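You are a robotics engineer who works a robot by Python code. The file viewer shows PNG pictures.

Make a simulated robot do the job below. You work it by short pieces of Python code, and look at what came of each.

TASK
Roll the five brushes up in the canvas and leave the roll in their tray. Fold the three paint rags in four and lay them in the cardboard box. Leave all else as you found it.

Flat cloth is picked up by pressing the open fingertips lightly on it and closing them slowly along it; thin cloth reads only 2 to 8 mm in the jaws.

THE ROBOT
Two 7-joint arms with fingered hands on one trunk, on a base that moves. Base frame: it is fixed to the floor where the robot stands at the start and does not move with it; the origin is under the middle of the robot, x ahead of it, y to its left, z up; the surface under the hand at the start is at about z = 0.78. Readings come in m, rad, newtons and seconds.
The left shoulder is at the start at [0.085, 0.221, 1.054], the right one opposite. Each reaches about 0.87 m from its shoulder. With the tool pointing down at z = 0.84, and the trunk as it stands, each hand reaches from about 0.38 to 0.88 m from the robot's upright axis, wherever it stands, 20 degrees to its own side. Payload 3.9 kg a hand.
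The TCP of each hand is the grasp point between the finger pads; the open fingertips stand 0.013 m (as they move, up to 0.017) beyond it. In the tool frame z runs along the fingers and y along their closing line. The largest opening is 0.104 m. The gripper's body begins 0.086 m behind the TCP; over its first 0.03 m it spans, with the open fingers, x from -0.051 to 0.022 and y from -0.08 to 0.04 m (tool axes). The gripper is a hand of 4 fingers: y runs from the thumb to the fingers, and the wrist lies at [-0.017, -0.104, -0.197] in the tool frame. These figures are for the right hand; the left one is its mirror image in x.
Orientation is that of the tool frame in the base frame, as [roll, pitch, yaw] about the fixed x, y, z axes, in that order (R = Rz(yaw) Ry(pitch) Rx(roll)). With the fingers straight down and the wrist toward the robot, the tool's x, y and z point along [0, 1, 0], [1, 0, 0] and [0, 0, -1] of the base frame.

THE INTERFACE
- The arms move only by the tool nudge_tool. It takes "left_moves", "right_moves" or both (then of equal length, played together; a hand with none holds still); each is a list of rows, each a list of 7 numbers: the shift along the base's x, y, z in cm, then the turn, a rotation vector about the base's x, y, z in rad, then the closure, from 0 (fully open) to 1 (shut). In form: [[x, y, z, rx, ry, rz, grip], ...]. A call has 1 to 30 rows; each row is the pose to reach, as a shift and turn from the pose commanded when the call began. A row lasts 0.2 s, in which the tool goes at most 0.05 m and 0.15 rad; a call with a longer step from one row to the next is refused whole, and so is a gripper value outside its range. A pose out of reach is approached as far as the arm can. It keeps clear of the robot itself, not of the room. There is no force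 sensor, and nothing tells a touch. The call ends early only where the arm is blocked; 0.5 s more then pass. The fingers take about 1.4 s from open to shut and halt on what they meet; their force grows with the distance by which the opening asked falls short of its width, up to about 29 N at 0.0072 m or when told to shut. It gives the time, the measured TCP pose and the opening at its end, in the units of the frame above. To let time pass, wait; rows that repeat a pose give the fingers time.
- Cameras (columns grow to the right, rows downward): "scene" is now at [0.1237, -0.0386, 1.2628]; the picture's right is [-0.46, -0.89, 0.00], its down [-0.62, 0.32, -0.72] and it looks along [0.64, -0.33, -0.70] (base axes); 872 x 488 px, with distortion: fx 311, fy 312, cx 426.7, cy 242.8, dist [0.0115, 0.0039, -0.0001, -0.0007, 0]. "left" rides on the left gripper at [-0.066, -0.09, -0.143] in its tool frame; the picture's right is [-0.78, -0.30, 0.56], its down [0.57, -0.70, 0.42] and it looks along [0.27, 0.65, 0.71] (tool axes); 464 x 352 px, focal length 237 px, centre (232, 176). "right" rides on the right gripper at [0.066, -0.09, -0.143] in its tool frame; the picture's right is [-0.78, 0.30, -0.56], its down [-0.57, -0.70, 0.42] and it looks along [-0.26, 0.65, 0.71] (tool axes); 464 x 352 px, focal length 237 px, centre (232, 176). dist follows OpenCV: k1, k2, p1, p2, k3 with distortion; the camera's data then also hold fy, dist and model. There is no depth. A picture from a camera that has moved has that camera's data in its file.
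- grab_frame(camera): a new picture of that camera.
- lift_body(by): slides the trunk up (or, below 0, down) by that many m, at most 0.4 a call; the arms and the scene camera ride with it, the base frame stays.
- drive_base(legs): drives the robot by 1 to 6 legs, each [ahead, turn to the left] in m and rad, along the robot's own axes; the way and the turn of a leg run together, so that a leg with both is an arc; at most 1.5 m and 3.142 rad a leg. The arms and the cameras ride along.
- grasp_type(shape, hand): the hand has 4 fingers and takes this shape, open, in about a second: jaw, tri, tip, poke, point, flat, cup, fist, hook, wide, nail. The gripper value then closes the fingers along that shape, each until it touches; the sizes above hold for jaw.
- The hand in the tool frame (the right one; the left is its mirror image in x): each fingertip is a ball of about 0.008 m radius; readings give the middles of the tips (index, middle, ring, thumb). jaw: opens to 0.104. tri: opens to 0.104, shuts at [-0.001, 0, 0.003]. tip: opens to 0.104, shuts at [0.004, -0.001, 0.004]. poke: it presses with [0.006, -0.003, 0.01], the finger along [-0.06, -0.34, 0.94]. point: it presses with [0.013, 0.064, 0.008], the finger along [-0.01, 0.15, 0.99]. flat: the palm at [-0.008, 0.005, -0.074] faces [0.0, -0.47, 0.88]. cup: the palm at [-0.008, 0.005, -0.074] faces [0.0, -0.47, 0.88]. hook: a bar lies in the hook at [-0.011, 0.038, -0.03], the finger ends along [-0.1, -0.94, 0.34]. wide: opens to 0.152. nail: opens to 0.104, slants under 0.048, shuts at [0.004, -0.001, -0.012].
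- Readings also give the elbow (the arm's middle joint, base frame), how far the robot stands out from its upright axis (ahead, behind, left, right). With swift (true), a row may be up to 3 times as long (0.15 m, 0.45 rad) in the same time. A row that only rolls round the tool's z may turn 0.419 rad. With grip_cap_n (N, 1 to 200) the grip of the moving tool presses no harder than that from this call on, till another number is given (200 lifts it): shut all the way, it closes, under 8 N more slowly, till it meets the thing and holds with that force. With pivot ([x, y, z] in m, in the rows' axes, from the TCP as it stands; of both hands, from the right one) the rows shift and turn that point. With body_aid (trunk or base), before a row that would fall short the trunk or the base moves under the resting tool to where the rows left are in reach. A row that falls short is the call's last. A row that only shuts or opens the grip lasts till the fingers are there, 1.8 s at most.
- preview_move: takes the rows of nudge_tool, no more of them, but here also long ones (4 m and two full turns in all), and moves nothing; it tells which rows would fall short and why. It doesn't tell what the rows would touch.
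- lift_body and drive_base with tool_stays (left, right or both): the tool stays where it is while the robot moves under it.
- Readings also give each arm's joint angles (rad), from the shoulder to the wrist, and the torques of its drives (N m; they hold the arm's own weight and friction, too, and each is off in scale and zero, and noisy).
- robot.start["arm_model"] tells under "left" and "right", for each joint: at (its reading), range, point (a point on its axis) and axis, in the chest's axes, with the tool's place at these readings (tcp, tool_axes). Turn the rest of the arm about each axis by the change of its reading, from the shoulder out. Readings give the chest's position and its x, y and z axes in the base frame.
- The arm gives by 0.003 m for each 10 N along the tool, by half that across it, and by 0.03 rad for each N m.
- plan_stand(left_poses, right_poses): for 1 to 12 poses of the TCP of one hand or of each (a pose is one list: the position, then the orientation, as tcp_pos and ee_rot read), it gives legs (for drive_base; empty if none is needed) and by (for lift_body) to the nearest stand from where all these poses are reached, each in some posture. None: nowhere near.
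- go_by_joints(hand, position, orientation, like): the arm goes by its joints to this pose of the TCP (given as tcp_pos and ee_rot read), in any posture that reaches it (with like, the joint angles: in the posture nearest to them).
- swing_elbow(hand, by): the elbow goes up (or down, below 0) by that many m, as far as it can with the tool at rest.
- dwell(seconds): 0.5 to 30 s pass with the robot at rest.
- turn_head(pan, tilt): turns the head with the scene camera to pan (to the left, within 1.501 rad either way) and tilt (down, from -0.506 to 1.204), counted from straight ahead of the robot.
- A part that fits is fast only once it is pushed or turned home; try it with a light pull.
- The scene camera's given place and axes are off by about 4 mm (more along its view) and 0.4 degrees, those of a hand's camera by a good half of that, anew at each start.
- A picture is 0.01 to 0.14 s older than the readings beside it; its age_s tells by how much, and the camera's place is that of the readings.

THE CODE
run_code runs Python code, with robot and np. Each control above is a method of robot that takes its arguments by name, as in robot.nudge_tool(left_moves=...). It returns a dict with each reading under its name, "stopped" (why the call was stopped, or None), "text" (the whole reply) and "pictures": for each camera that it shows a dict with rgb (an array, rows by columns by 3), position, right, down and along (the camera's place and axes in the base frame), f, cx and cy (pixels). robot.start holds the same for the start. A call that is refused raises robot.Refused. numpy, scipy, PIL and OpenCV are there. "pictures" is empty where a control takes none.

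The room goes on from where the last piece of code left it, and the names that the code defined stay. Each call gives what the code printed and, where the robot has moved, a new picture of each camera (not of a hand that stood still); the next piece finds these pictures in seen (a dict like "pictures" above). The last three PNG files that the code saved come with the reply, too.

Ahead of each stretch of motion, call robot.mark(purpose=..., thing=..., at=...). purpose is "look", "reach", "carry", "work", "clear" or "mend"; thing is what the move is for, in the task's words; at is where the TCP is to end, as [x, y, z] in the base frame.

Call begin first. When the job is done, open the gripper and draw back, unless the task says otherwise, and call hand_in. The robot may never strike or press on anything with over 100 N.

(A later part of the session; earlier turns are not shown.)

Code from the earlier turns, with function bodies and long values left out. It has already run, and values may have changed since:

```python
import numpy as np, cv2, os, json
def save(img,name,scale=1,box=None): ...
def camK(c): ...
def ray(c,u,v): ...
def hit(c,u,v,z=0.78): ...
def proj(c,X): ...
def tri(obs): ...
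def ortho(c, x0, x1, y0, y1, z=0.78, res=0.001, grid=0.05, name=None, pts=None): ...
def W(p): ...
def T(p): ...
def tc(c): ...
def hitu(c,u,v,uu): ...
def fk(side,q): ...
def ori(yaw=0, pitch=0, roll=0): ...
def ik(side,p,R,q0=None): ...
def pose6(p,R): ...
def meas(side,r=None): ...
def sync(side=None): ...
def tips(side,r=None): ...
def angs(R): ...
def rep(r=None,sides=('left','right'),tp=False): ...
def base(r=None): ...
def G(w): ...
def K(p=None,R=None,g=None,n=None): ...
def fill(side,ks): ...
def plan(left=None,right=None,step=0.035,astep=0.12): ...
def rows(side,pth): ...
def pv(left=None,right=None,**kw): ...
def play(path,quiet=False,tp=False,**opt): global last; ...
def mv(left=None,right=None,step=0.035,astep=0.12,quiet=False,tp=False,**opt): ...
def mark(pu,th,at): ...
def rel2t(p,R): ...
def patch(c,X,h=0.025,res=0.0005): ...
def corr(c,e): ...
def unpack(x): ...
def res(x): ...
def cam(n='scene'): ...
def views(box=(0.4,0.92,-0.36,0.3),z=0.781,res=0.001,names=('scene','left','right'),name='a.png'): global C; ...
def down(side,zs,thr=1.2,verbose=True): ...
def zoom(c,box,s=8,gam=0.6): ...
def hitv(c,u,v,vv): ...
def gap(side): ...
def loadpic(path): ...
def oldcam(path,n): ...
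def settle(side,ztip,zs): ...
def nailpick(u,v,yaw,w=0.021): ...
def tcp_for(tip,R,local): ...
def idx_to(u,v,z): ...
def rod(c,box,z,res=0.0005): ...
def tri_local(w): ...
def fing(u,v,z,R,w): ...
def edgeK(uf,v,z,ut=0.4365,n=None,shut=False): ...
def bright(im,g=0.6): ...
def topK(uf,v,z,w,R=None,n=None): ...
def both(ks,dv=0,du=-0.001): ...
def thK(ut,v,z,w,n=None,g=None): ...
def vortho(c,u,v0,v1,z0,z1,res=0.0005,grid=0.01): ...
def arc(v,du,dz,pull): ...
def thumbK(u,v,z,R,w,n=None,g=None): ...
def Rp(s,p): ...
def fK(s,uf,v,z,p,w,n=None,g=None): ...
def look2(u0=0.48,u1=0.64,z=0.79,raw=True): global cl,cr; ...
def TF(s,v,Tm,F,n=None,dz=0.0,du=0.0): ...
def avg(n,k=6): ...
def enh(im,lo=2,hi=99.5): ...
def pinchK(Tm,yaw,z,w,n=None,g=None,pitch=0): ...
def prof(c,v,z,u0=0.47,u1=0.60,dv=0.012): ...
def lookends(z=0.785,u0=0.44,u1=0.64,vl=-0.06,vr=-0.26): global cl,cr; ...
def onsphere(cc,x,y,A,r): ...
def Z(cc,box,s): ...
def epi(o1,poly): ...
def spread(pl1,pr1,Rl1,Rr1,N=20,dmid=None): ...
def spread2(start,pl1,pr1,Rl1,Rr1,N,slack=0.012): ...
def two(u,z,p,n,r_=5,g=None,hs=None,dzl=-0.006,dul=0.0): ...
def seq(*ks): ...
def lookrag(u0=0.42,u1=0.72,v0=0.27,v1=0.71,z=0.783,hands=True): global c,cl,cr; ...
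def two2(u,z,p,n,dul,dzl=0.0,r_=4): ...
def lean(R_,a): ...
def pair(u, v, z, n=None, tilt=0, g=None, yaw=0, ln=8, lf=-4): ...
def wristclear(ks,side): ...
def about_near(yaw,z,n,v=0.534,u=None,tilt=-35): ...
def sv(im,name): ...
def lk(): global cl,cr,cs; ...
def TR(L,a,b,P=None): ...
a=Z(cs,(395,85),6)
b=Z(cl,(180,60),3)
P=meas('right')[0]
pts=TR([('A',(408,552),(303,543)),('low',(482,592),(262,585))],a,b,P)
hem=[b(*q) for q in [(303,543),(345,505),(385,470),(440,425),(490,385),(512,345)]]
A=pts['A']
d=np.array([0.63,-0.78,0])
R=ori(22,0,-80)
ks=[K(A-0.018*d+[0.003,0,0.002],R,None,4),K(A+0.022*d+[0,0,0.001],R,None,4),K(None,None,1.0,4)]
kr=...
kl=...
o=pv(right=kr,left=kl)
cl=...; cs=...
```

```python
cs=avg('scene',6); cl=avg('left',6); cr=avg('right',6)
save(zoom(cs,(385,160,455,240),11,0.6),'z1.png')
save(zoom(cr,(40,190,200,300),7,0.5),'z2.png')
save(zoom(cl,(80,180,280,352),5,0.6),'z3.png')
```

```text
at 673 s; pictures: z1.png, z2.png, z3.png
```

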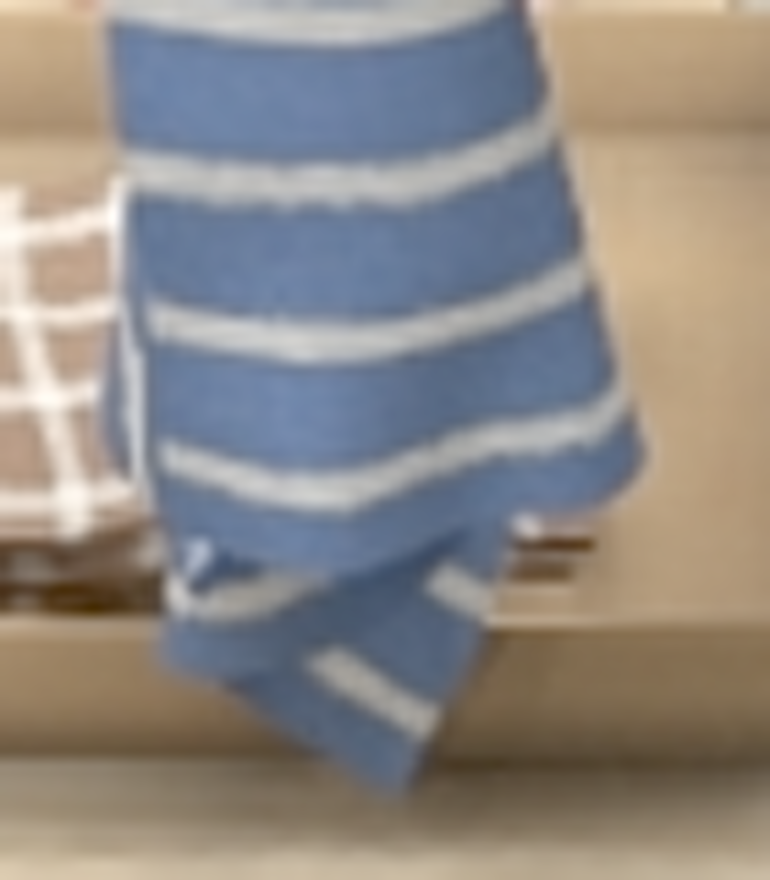

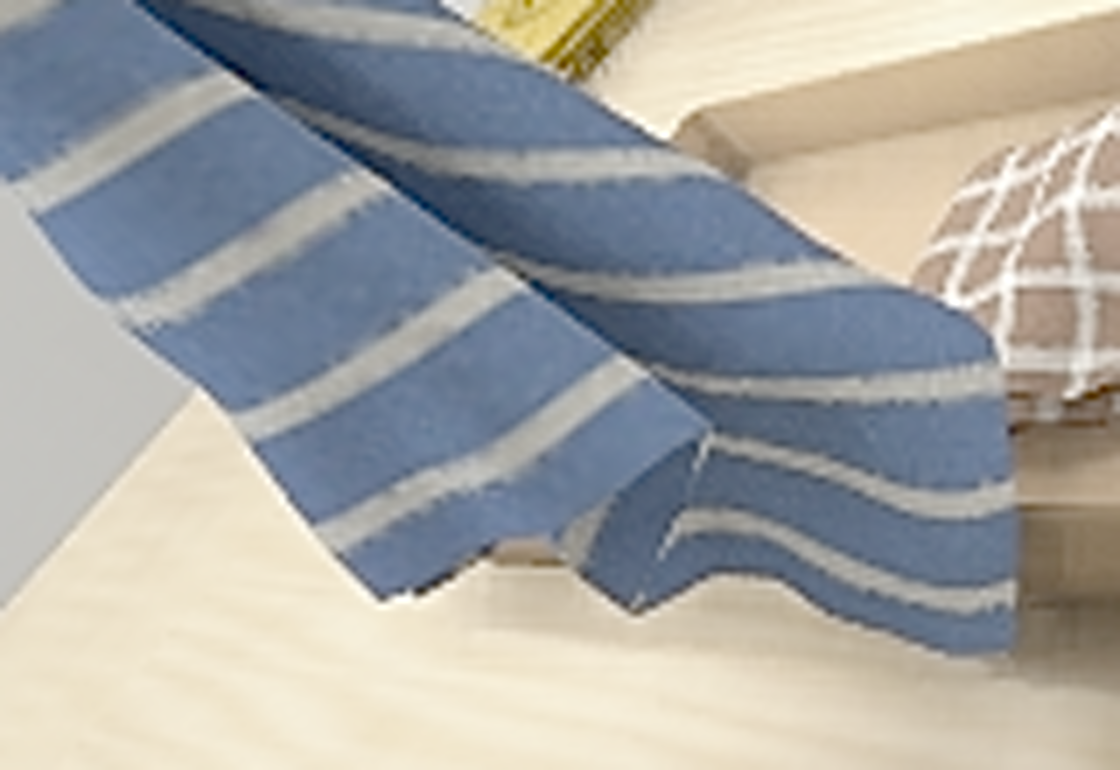

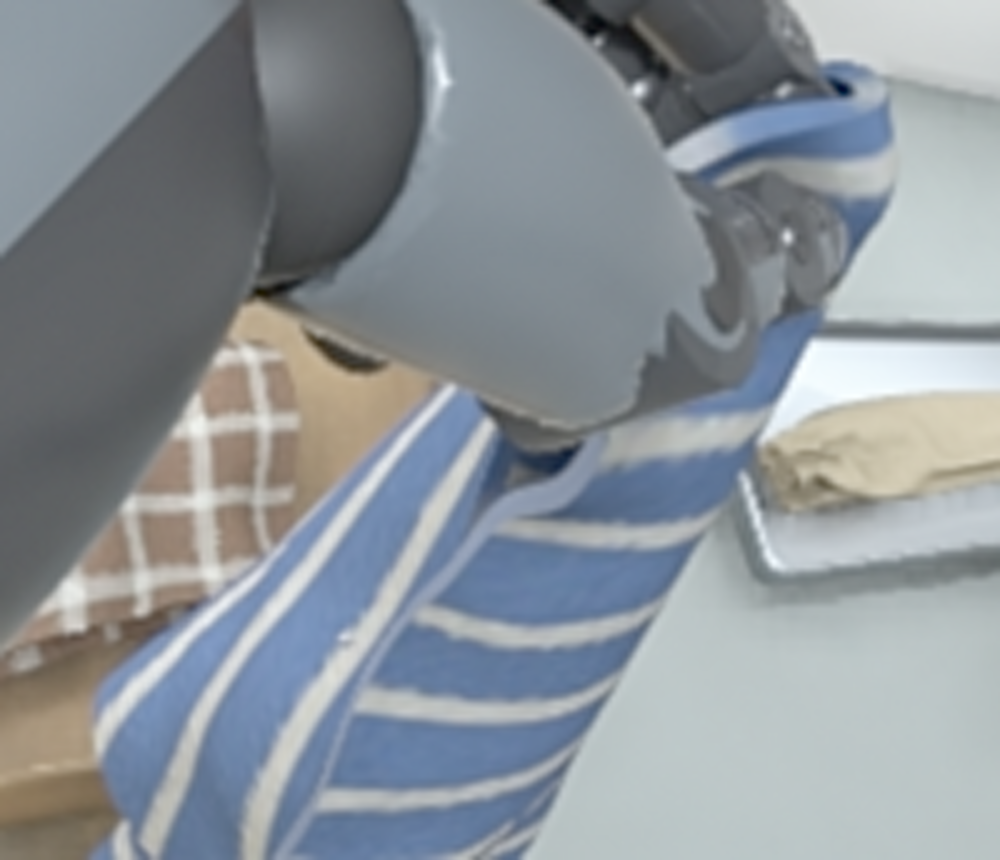

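```python
for R1,p1 in [(ori(0,15,0),[0.63,0.50,1.18]),(ori(0,30,0),[0.63,0.50,1.18]),(ori(-30,10,0),[0.63,0.50,1.18]),(ori(0,0,-20),[0.63,0.50,1.18]),(ori(-45,0,10),[0.63,0.50,1.18]),(ori(-90,0,0),[0.63,0.50,1.18])]:
    ks=[K(p1,R1,None,14)]
    o=pv(left=ks); print(o['text'][:130].split('\n')[0], wristclear(ks,'left').min())
a=Z(cs,(385,160),11); b=Z(cr,(40,190),7)
pts=TR([('D',(185,540),(380,600)),('B?',(200,570),(415,592)),('C',(400,800),(1012,655)),('lobeR',(645,465),(712,432)),('lobeL',(165,670),(636,612))],a,b,meas('left')[0])
```

```text
every row is in reach
left fingertips at the last pose, as now bent (base frame): [[0.734, 0.338, 1.179], [0.734, 0.358, 1.179], [0.71, 0.383, 1.241], [0.722, 0.351, 1.177]]
every row is in reach 0.322
every row is in reach
left fingertips at the last pose, as now bent (base frame): [[0.734, 0.339, 1.182], [0.734, 0.358, 1.181], [0.695, 0.386, 1.233], [0.722, 0.35, 1.176]]
every row is in reach 0.325
every row is in reach
left fingertips at the last pose, as now bent (base frame): [[0.728, 0.335, 1.178], [0.738, 0.352, 1.179], [0.733, 0.382, 1.242], [0.723, 0.352, 1.178]]
every row is in reach 0.307
every row is in reach
left fingertips at the last pose, as now bent (base frame): [[0.734, 0.338, 1.179], [0.734, 0.357, 1.174], [0.731, 0.399, 1.23], [0.721, 0.35, 1.178]]
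every row is in reach 0.314
every row is in reach
left fingertips at the last pose, as now bent (base frame): [[0.725, 0.336, 1.175], [0.738, 0.349, 1.179], [0.737, 0.363, 1.249], [0.724, 0.353, 1.178]]
every row is in reach 0.284
every row is in reach
left fingertips at the last pose, as now bent (base frame): [[0.715, 0.34, 1.176], [0.734, 0.34, 1.177], [0.755, 0.347, 1.244], [0.727, 0.352, 1.178]]
every row is in reach 0.191
D [0.5854 0.5167 0.9438] 0.0048 0.249
B? [0.588 0.515 0.937] 0.002 0.255
C [0.6434 0.4809 0.7988] 0.0002 0.392
lobeR [0.6225 0.4331 0.9357] 0.003 0.265
lobeL [0.6118 0.5265 0.8803] 0.0015 0.31
at 676 s; pictures: scene
```

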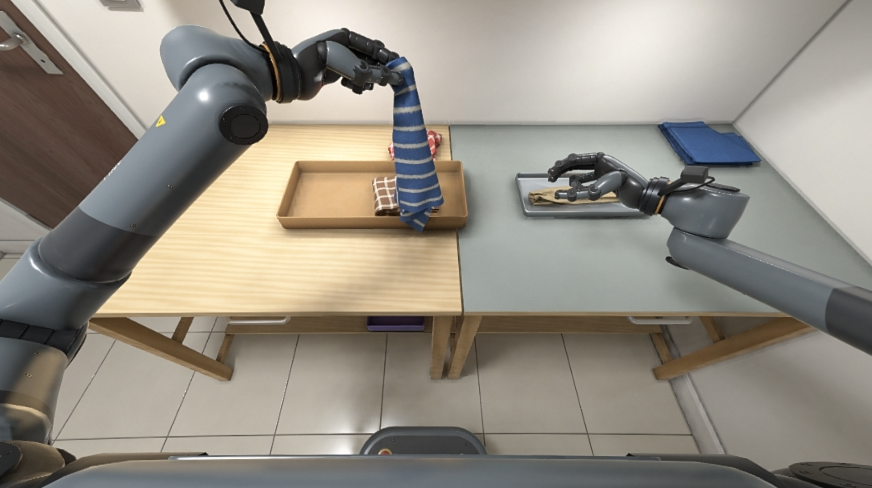

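```python
kl=[K([0.62,0.50,1.185],ori(-25,8,5),None,16)]
kr=[K([0.61,0.27,0.95],ori(5,0,78),None,16)]
o=pv(right=kr,left=kl); print(o['text'][:30])
if 'every row' in o['text']:
    mv(right=kr,left=kl)
    cs=avg('scene',6); cl=avg('left',4); cr=avg('right',6)
    save(zoom(cs,(360,40,480,260),4,0.6),'z1.png')
    save(bright(cr['rgb']),'r.png',2)
```

```text
every row is in reach
left fingertips at the last pose, as now bent (base frame): [[0.719, 0.338, 1.182], [0.728, 0.355, 1.184], [0.719, 0.379, 1.25], [0.713, 0.354, 1.183]]
right fingertips at the last pose, as now bent (base frame): [[0.68, 0.131, 0.958], [0.679, 0.127, 0.939], [0.639, 0.071, 0.932], [0.629, 0.135, 0.95]]
every row is in reach
left fin
left tcp [0.6197 0.5009 1.1851] err mm [-0.3  0.9  0.1] ypr [-24.8   7.9   5.3] w 0.0039 elbow [0.38 0.86 1.22]
right tcp [0.6096 0.2692 0.9493] err mm [-0.4 -0.8 -0.7] ypr [ 4.1 -0.6 77.9] w 0.0334 elbow [ 0.21 -0.01  1.1 ]
at 682 s; pictures: scene, right, left, z1.png, r.png
```

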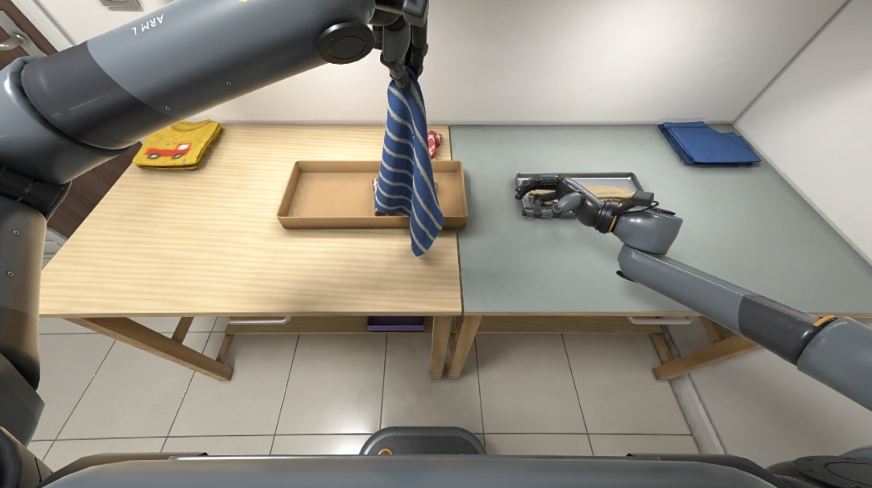

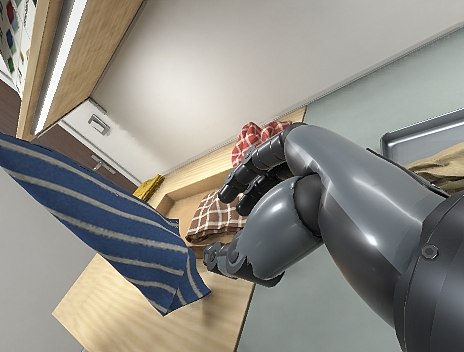

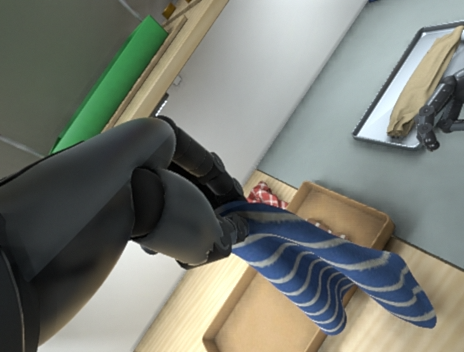

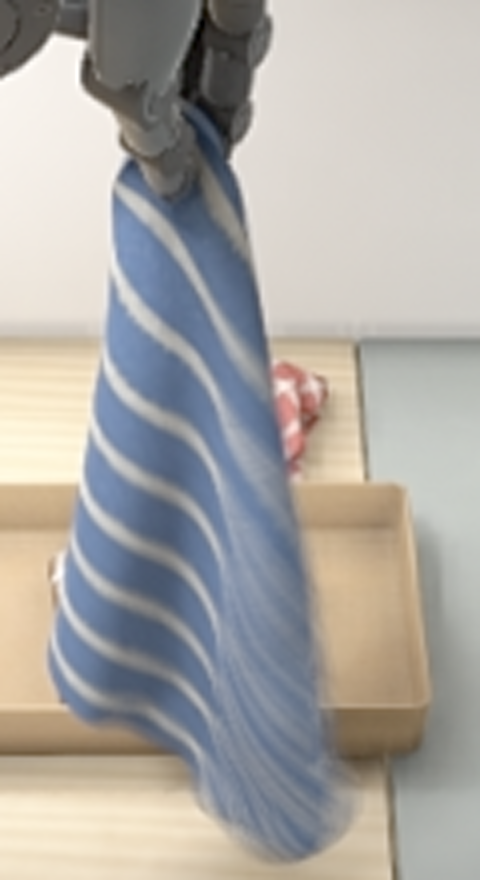

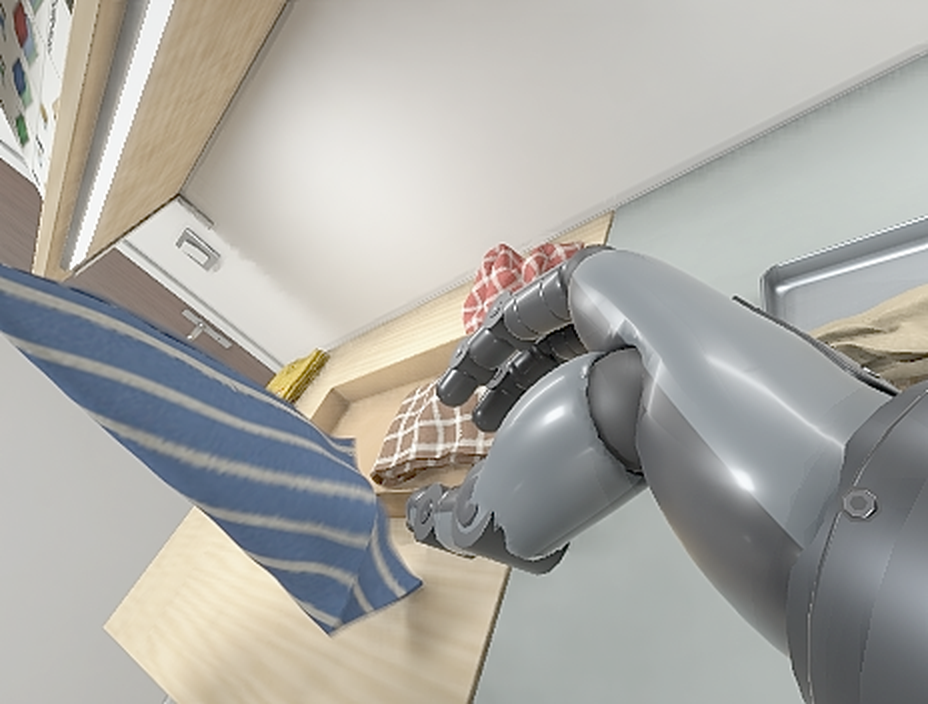

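```python
cs=avg('scene',2); cr=avg('right',2); cl=avg('left',2)
save(zoom(cs,(365,150,455,265),8,0.6),'z1.png')
save(zoom(cr,(60,180,230,330),6,0.5),'z2.png')
save(zoom(cl,(210,180,450,352),4,0.6),'z3.png')
```

```text
at 685 s; pictures: z1.png, z2.png, z3.png
```

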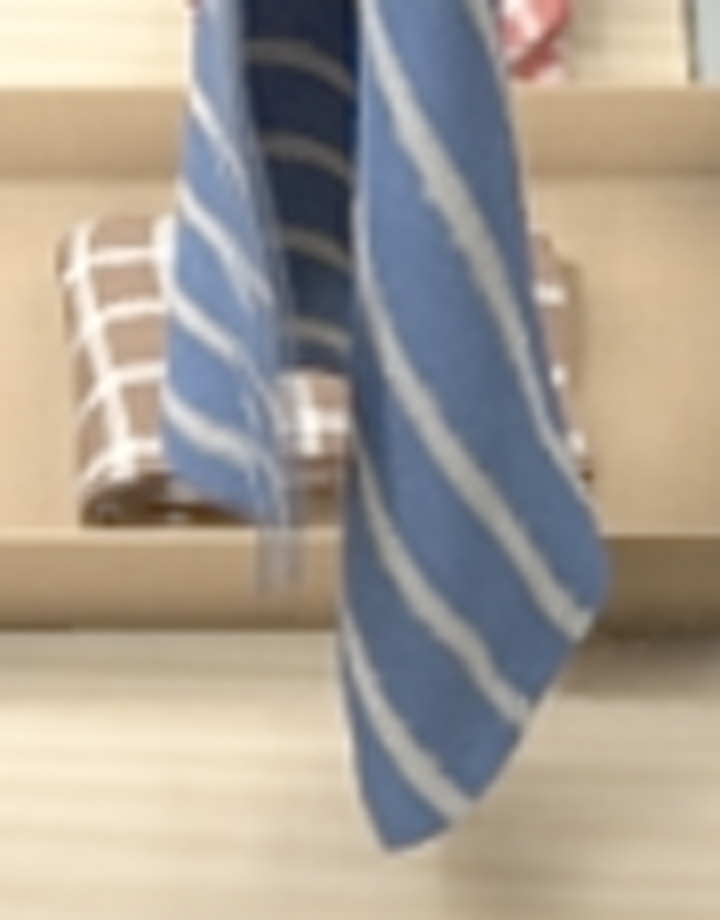

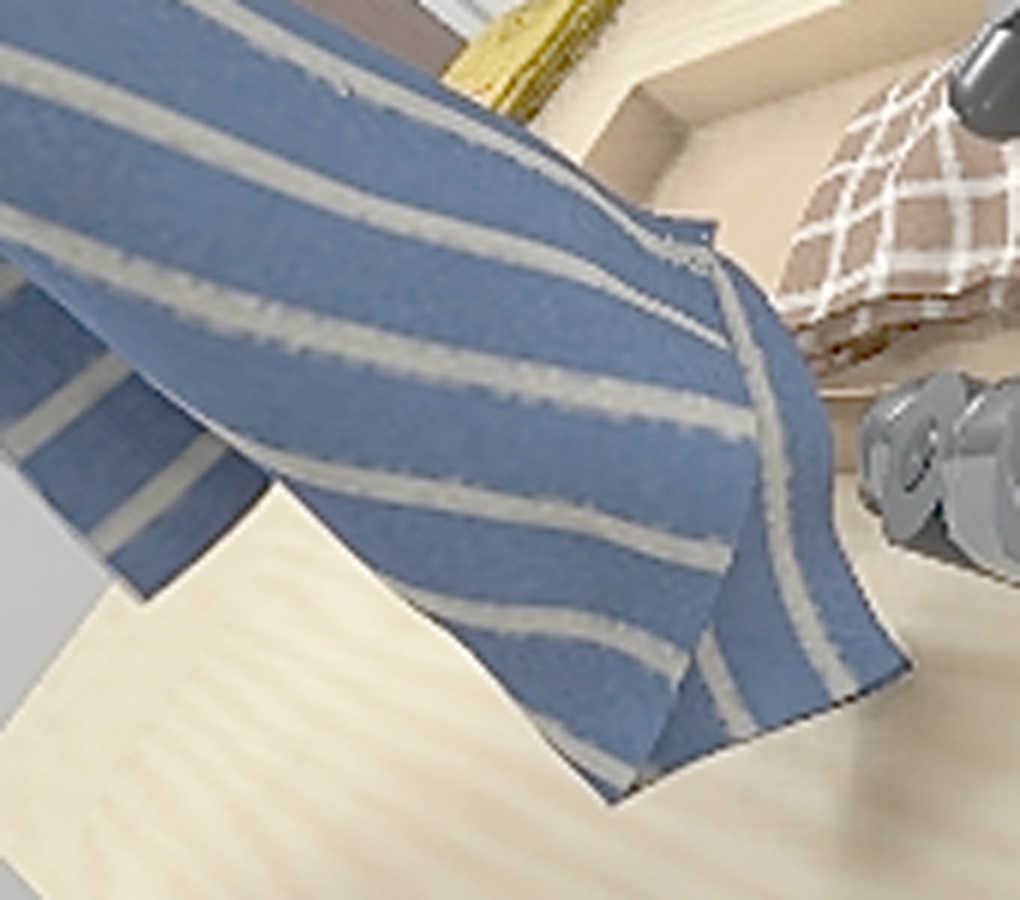

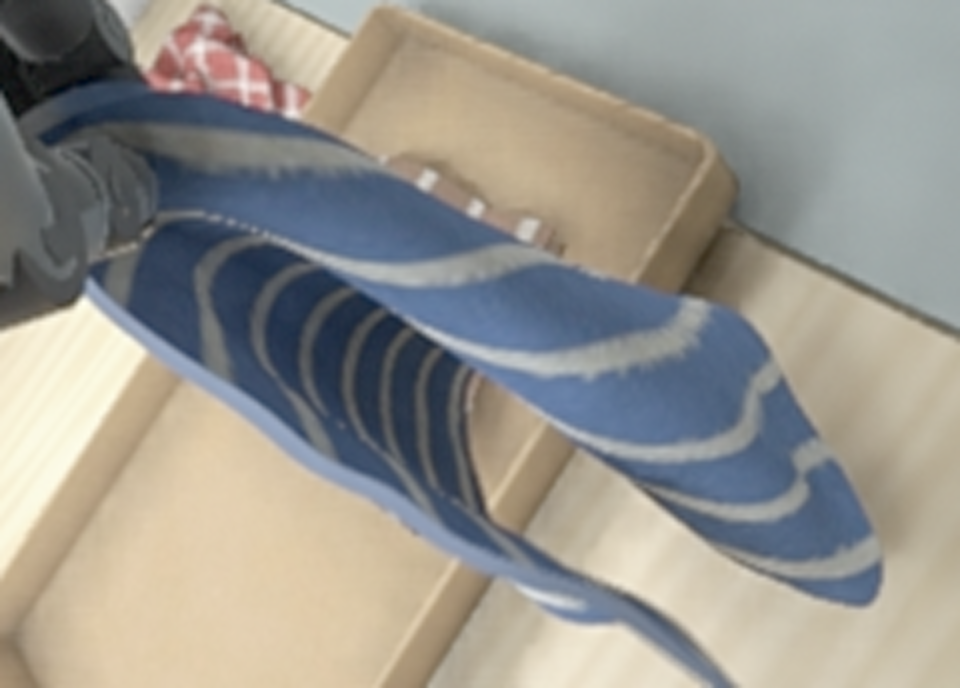

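```python
kl=[K([0.605,0.50,1.185],ori(-112,10,0),None,15),K([0.605,0.50,1.162],None,None,3)]
o=pv(left=kl); print(o['text'][:200])
if 'every row' in o['text']:
    mv(left=kl)
def lk2(box=(365,130,485,265),rb=(40,160,240,330)):
    global cs,cr,cl
    cs=avg('scene',2); cr=avg('right',2); cl=avg('left',2)
    save(zoom(cs,box,7,0.6),'z1.png')
    save(zoom(cr,rb,5,0.5),'z2.png')
lk2()
```

```text
every row is in reach
left fingertips at the last pose, as now bent (base frame): [[0.687, 0.35, 1.16], [0.705, 0.342, 1.161], [0.734, 0.351, 1.224], [0.703, 0.357, 1.16]]
every row is in reach
left fingertips at the last pose, as now bent (base frame): [[0.687, 0.35, 1.16], [0.705, 0.342, 1.161], [0.734, 0.351, 1.224], [0.703, 0.357, 1.16]]
left tcp [0.6051 0.4995 1.161 ] err mm [ 0.1 -0.5 -1. ] ypr [-111.7    9.9   -0.3] w 0.0033 elbow [0.41 0.8  1.2 ]
at 692 s; pictures: scene, left, z1.png, z2.png
```

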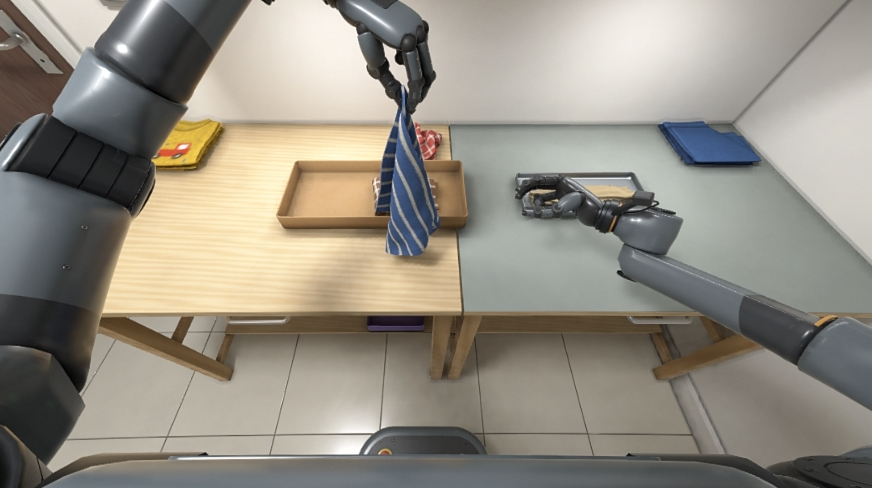

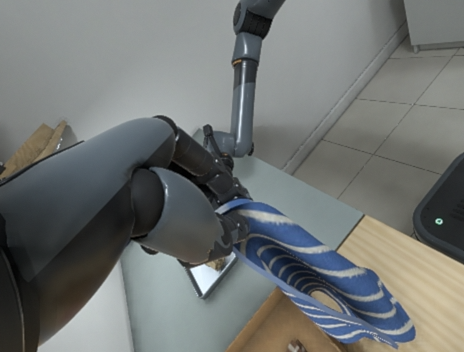

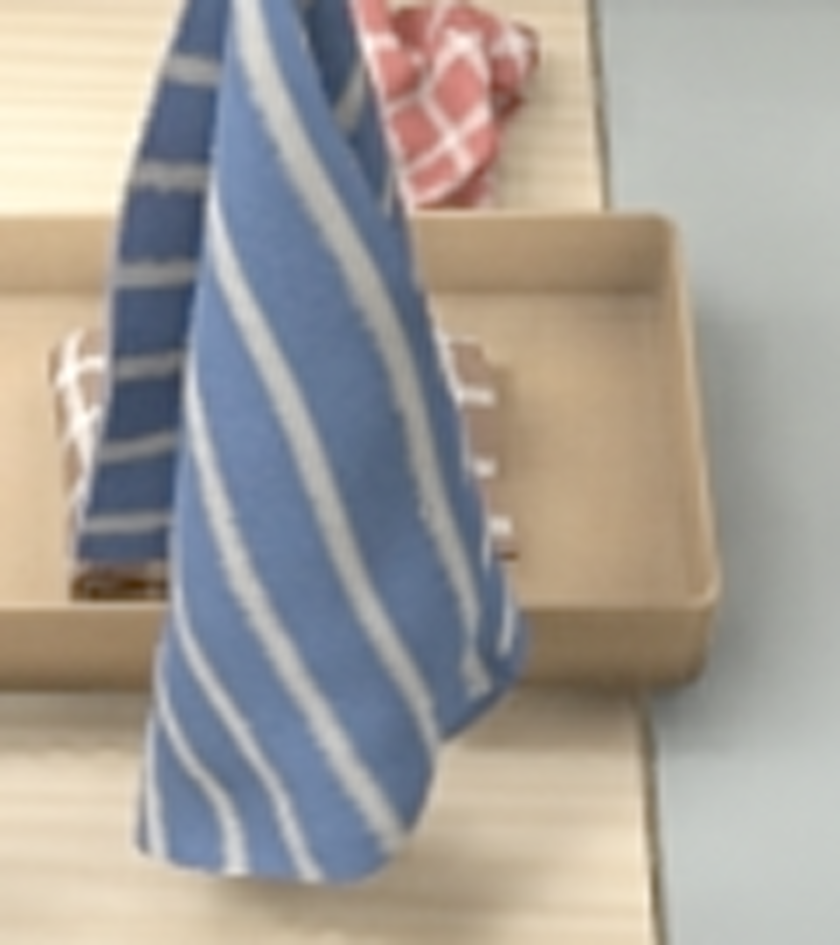

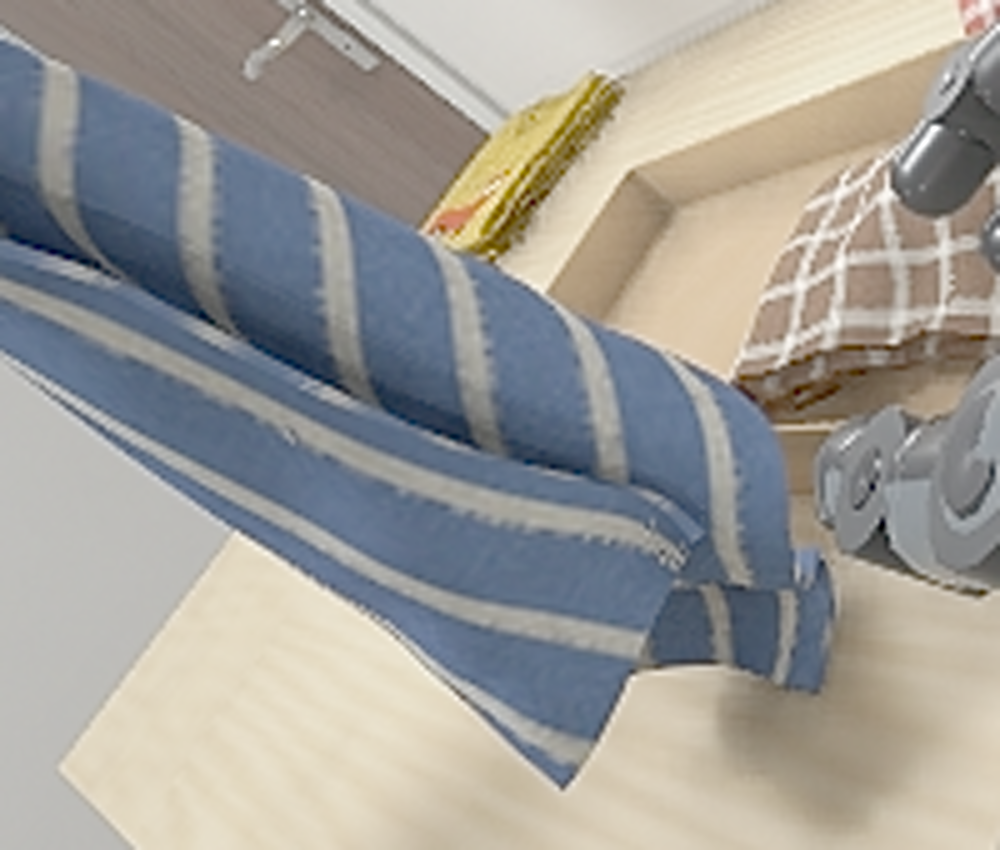

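```python
cs=avg('scene',4); cr=avg('right',4); cl=avg('left',4)
save(zoom(cs,(400,180,450,260),12,0.6),'z1.png')
save(zoom(cr,(120,220,215,325),9,0.5),'z2.png')
save(zoom(cl,(210,180,450,352),4,0.6),'z3.png')
```

```text
at 694 s; pictures: z1.png, z2.png, z3.png
```

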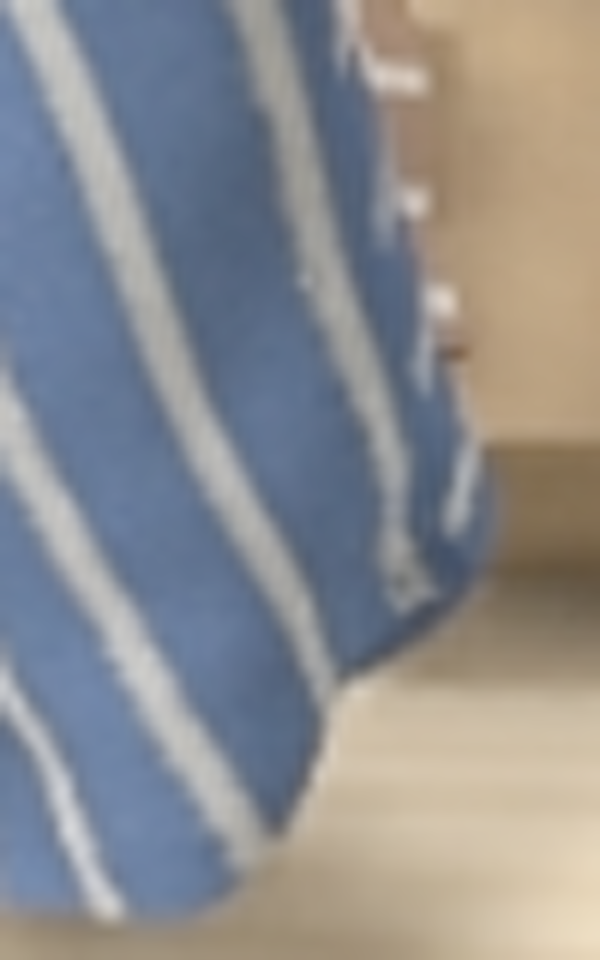

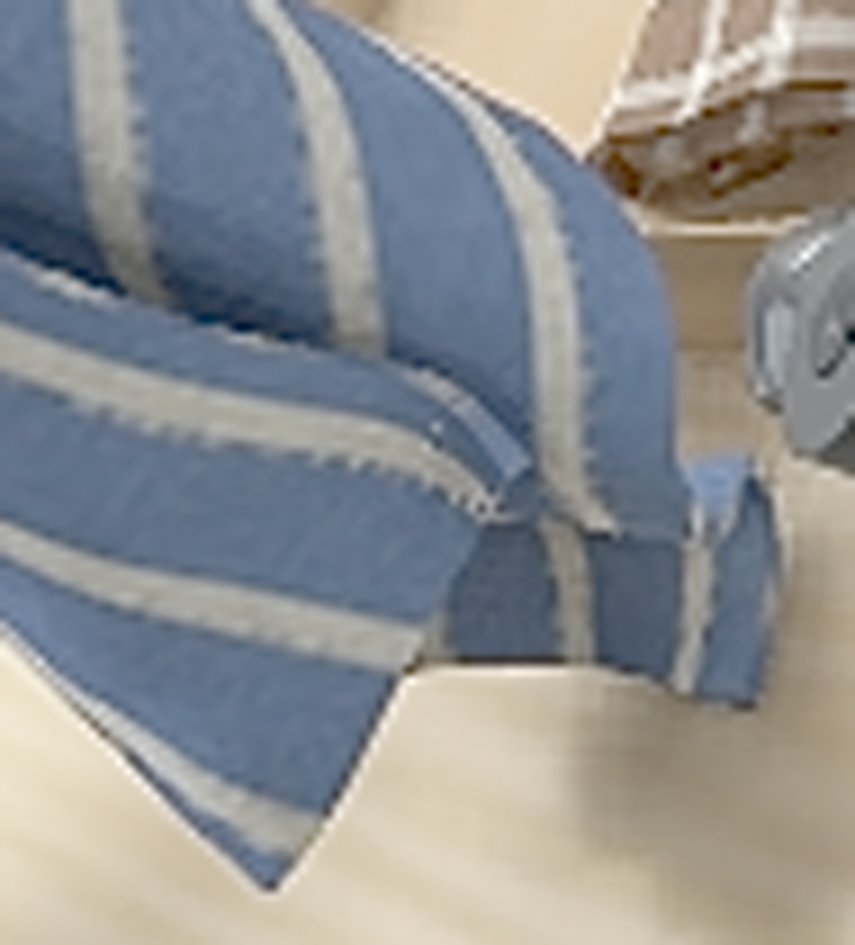

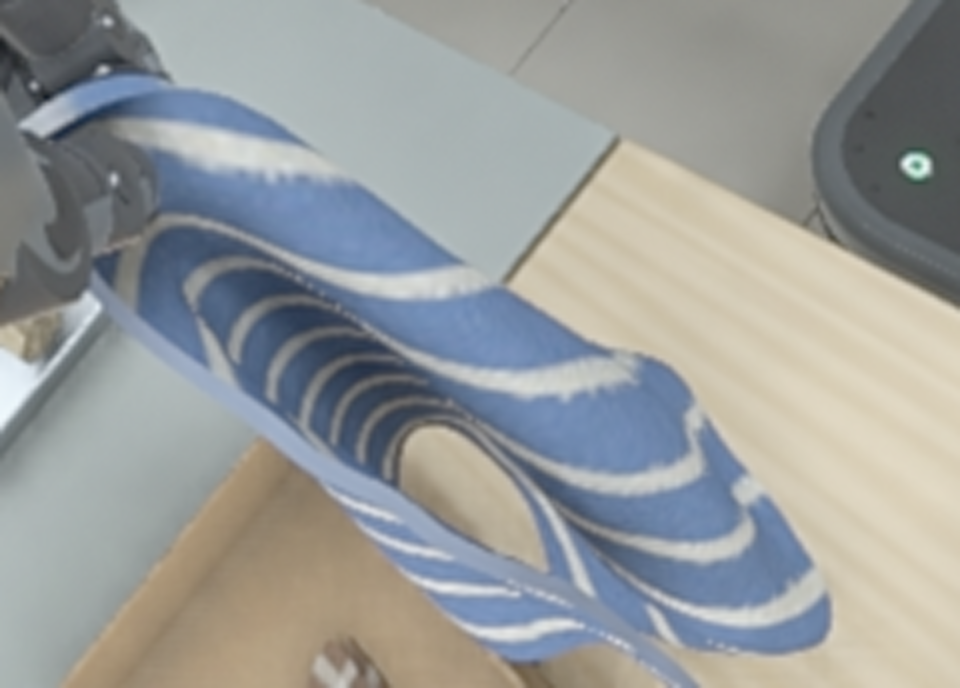

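```python
a=Z(cs,(400,180),12); b=Z(cr,(120,220),9)
P=meas('left')[0]
pts=TR([('B',(455,585),(530,475)),('s1end',(412,605),(492,515)),('s2end',(328,705),(418,650)),('s3end',(255,855),(310,835)),('lobe',(497,540),(615,528))],a,b,P)
st=[b(*q) for q in [(492,515),(450,472),(390,440),(300,415),(200,395),(100,370),(0,345)]]
for p in [(398,540),(392,450),(360,350),(320,250),(285,120),(258,10)]:
    print(p,epi(a(*p),st))
```

```text
B [0.5986 0.4431 0.8716] 0.0001 0.295
s1end [0.5932 0.4508 0.8708] 0.0009 0.294
s2end [0.5748 0.4659 0.8638] 0.0017 0.301
s3end [0.5469 0.479  0.8581] 0.0008 0.309
lobe [0.6029 0.4334 0.8659] 0.0086 0.302
(398, 540) (array([0.5944, 0.4539, 0.8896]), 0.0)
(392, 450) (array([0.5844, 0.4558, 0.9262]), 0.0)
(360, 350) (array([0.5816, 0.4612, 0.9496]), 0.0034)
(320, 250) (array([0.5884, 0.4671, 0.9538]), 0.0117)
(285, 120) (array([0.5961, 0.4717, 0.9606]), 0.0224)
(258, 10) (array([0.6019, 0.4749, 0.9669]), 0.0313)
at 694 s; pictures: none, as the robot has not moved
```

```python
kl=[K([0.605,0.50,1.175],ori(-88,5,35),None,8),K([0.605,0.50,1.165],None,None,2)]
o=pv(left=kl); print(o['text'][:200])
if 'every row' in o['text']:
    mv(left=kl)
lk2()
```

```text
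every row is in reach
left fingertips at the last pose, as now bent (base frame): [[0.693, 0.343, 1.157], [0.709, 0.347, 1.169], [0.69, 0.367, 1.234], [0.701, 0.357, 1.163]]
every row is in reach
left fingertips at the last pose, as now bent (base frame): [[0.693, 0.343, 1.157], [0.709, 0.347, 1.169], [0.69, 0.367, 1.234], [0.701, 0.357, 1.163]]
left tcp [0.6048 0.5029 1.1635] err mm [-0.2  2.9 -1.5] ypr [-88.1   5.1  34.8] w 0.0034 elbow [0.34 0.89 1.17]
at 696 s; pictures: scene, left, z1.png, z2.png
```

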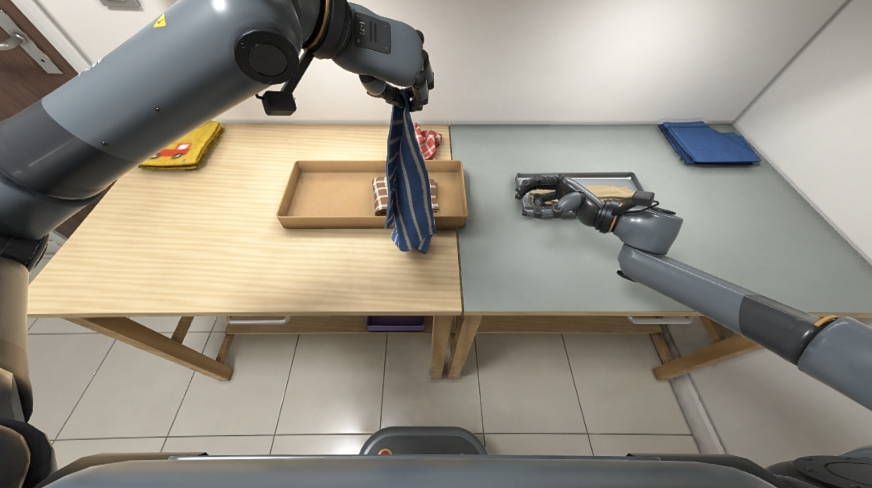

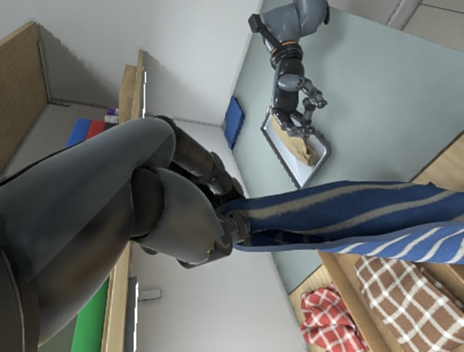

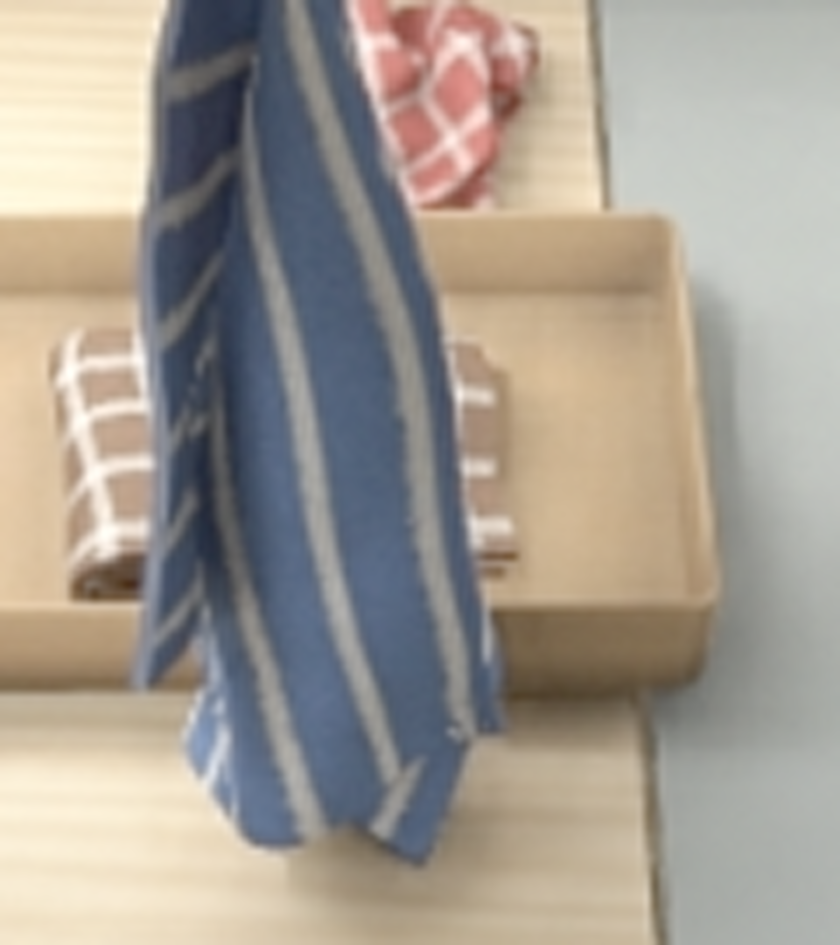

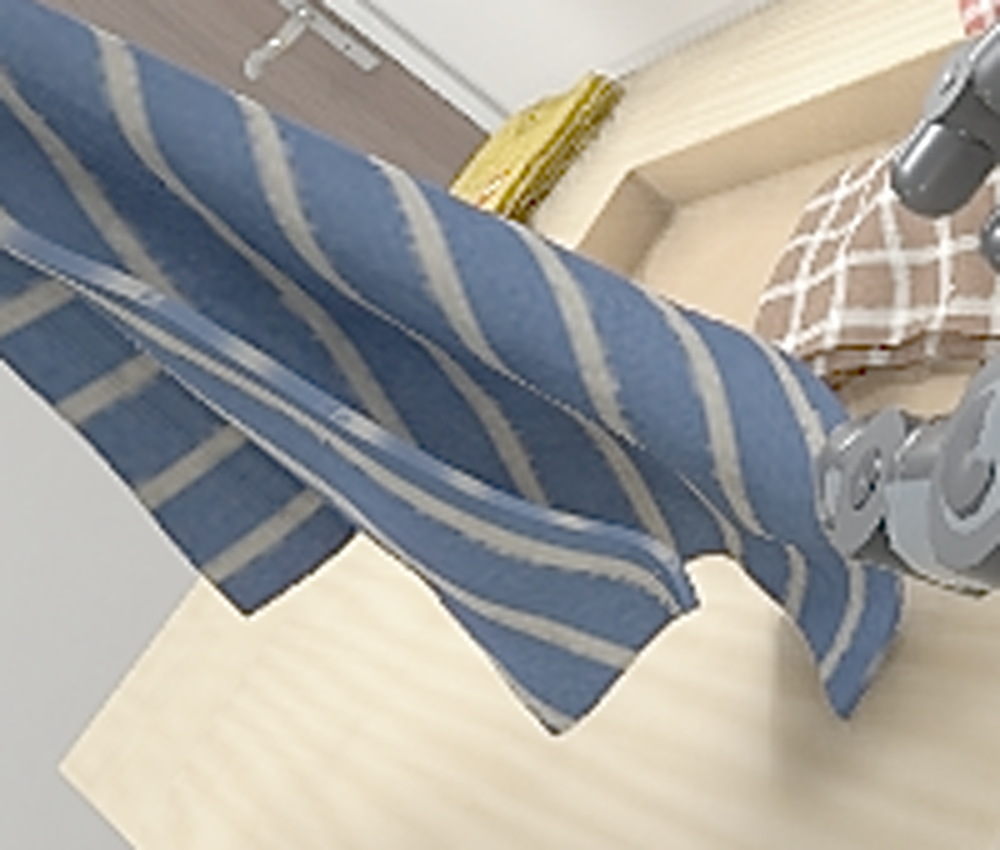

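```python
lk2()
a=Z(cs,(365,130),7); b=Z(cr,(40,160),5)
P=meas('left')[0]
pts=TR([('B',(503,733),(698,603)),('s1end',(462,735),(680,610)),('s2end',(390,785),(628,662)),('s3end',(315,835),(556,732)),('C',(425,865),(845,720))],a,b,P)
st=[b(*q) for q in [(680,610),(640,570),(560,545),(470,512),(380,470),(300,415),(200,360),(100,295)]]
for p in [(452,660),(432,570),(418,470),(412,380),(385,290),(350,190)]:
    print(p,epi(a(*p),st))
```

```text
B [0.5902 0.4454 0.8628] 0.0012 0.307
s1end [0.5896 0.4581 0.8605] 0.0 0.307
s2end [0.5744 0.4808 0.8551] 0.0005 0.311
s3end [0.5535 0.5033 0.8548] 0.0012 0.313
C [0.591  0.4695 0.7821] 0.0011 0.383
(452, 660) (array([0.5887, 0.4617, 0.899 ]), 0.0001)
(432, 570) (array([0.5826, 0.4679, 0.9465]), 0.0001)
(418, 470) (array([0.5834, 0.4718, 0.9859]), 0.0001)
(412, 380) (array([0.5833, 0.4733, 1.0187]), 0.0)
(385, 290) (array([0.5894, 0.4805, 1.034 ]), 0.0068)
(350, 190) (array([0.5983, 0.4899, 1.0427]), 0.0185)
at 698 s; pictures: z1.png, z2.png
```

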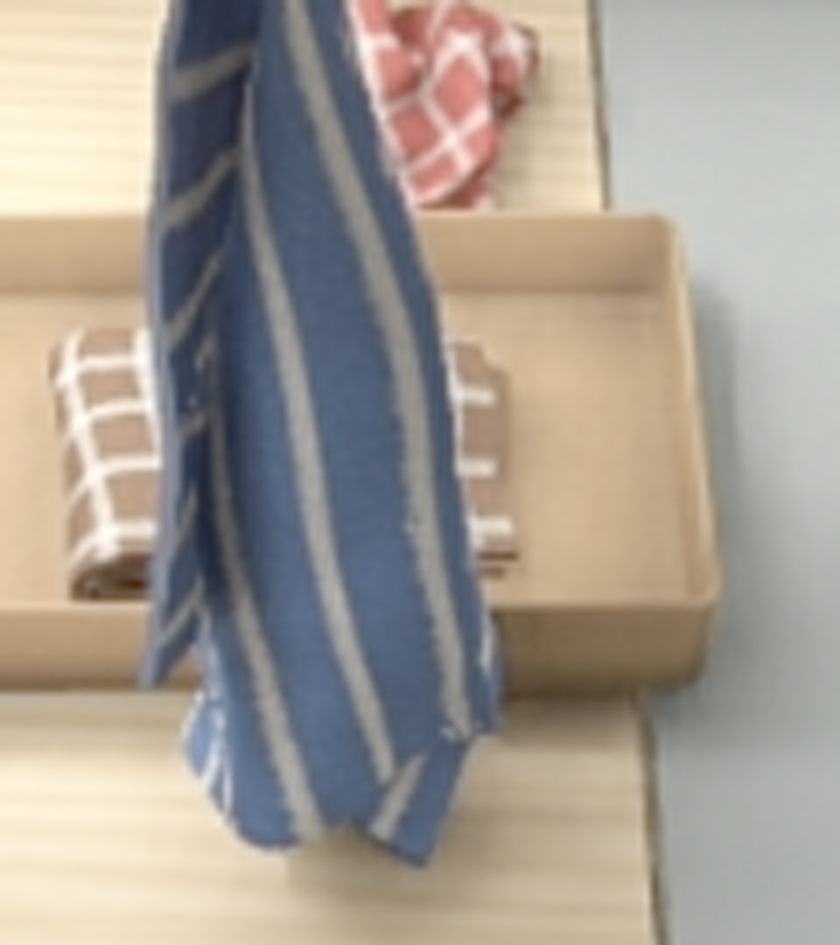

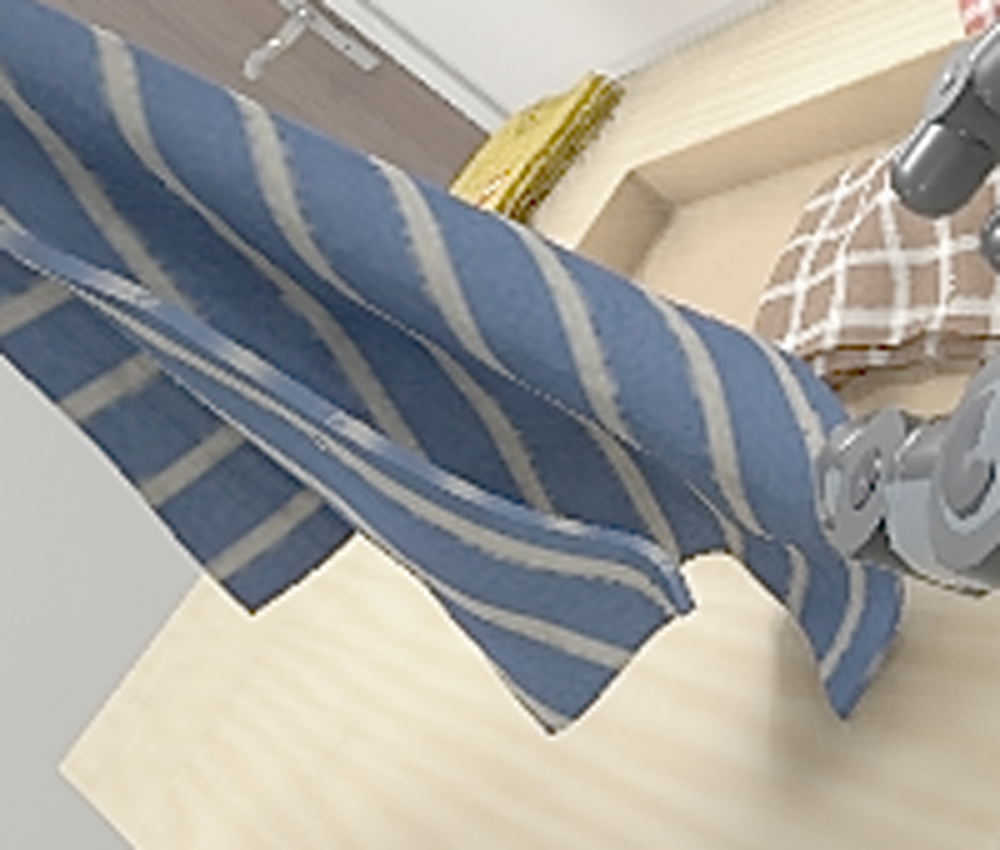

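```python
R=ori(14,0,82)
PB=np.array([0.586,0.468,0.882])
mark('reach','blue rag corner',list(PB))
kr=[K(PB-0.11*R[:,2]+[0.0,0,0.015],R,G(0.032),4),K(PB-0.05*R[:,2]+[-0.004,0,0],R,None,4)]
o=pv(right=kr); print(o['text'][:30])
if 'every row' in o['text']:
    mv(right=kr,tp=True)
lk2((385,170,505,265),(110,130,300,330))
```

```text
every row is in reach
right fingertips at the last pose, as now bent (base frame): [[0.696, 0.284, 0.898], [0.697, 0.281, 0.878], [0.666, 0.22, 0.867], [0.646, 0.281, 0.889]]
every row is in reach
right fi
right tcp [0.5927 0.4204 0.8871] err mm [-1.3  0.4 -1.9] ypr [14.8  0.7 81.8] w 0.0332 elbow [0.25 0.06 1.03]
   tips [[0.6143, 0.4313, 0.8949], [0.6155, 0.4282, 0.8755], [0.6004, 0.3626, 0.865], [0.5683, 0.4165, 0.8867]] 
   q [0.447, 0.855, -1.047, 1.428, -0.035, 0.618, 2.304] tau [12.58, 6.03, 8.19, 6.5, -0.13, 0.69, -0.21]
at 700 s; pictures: scene, right, z1.png, z2.png
```

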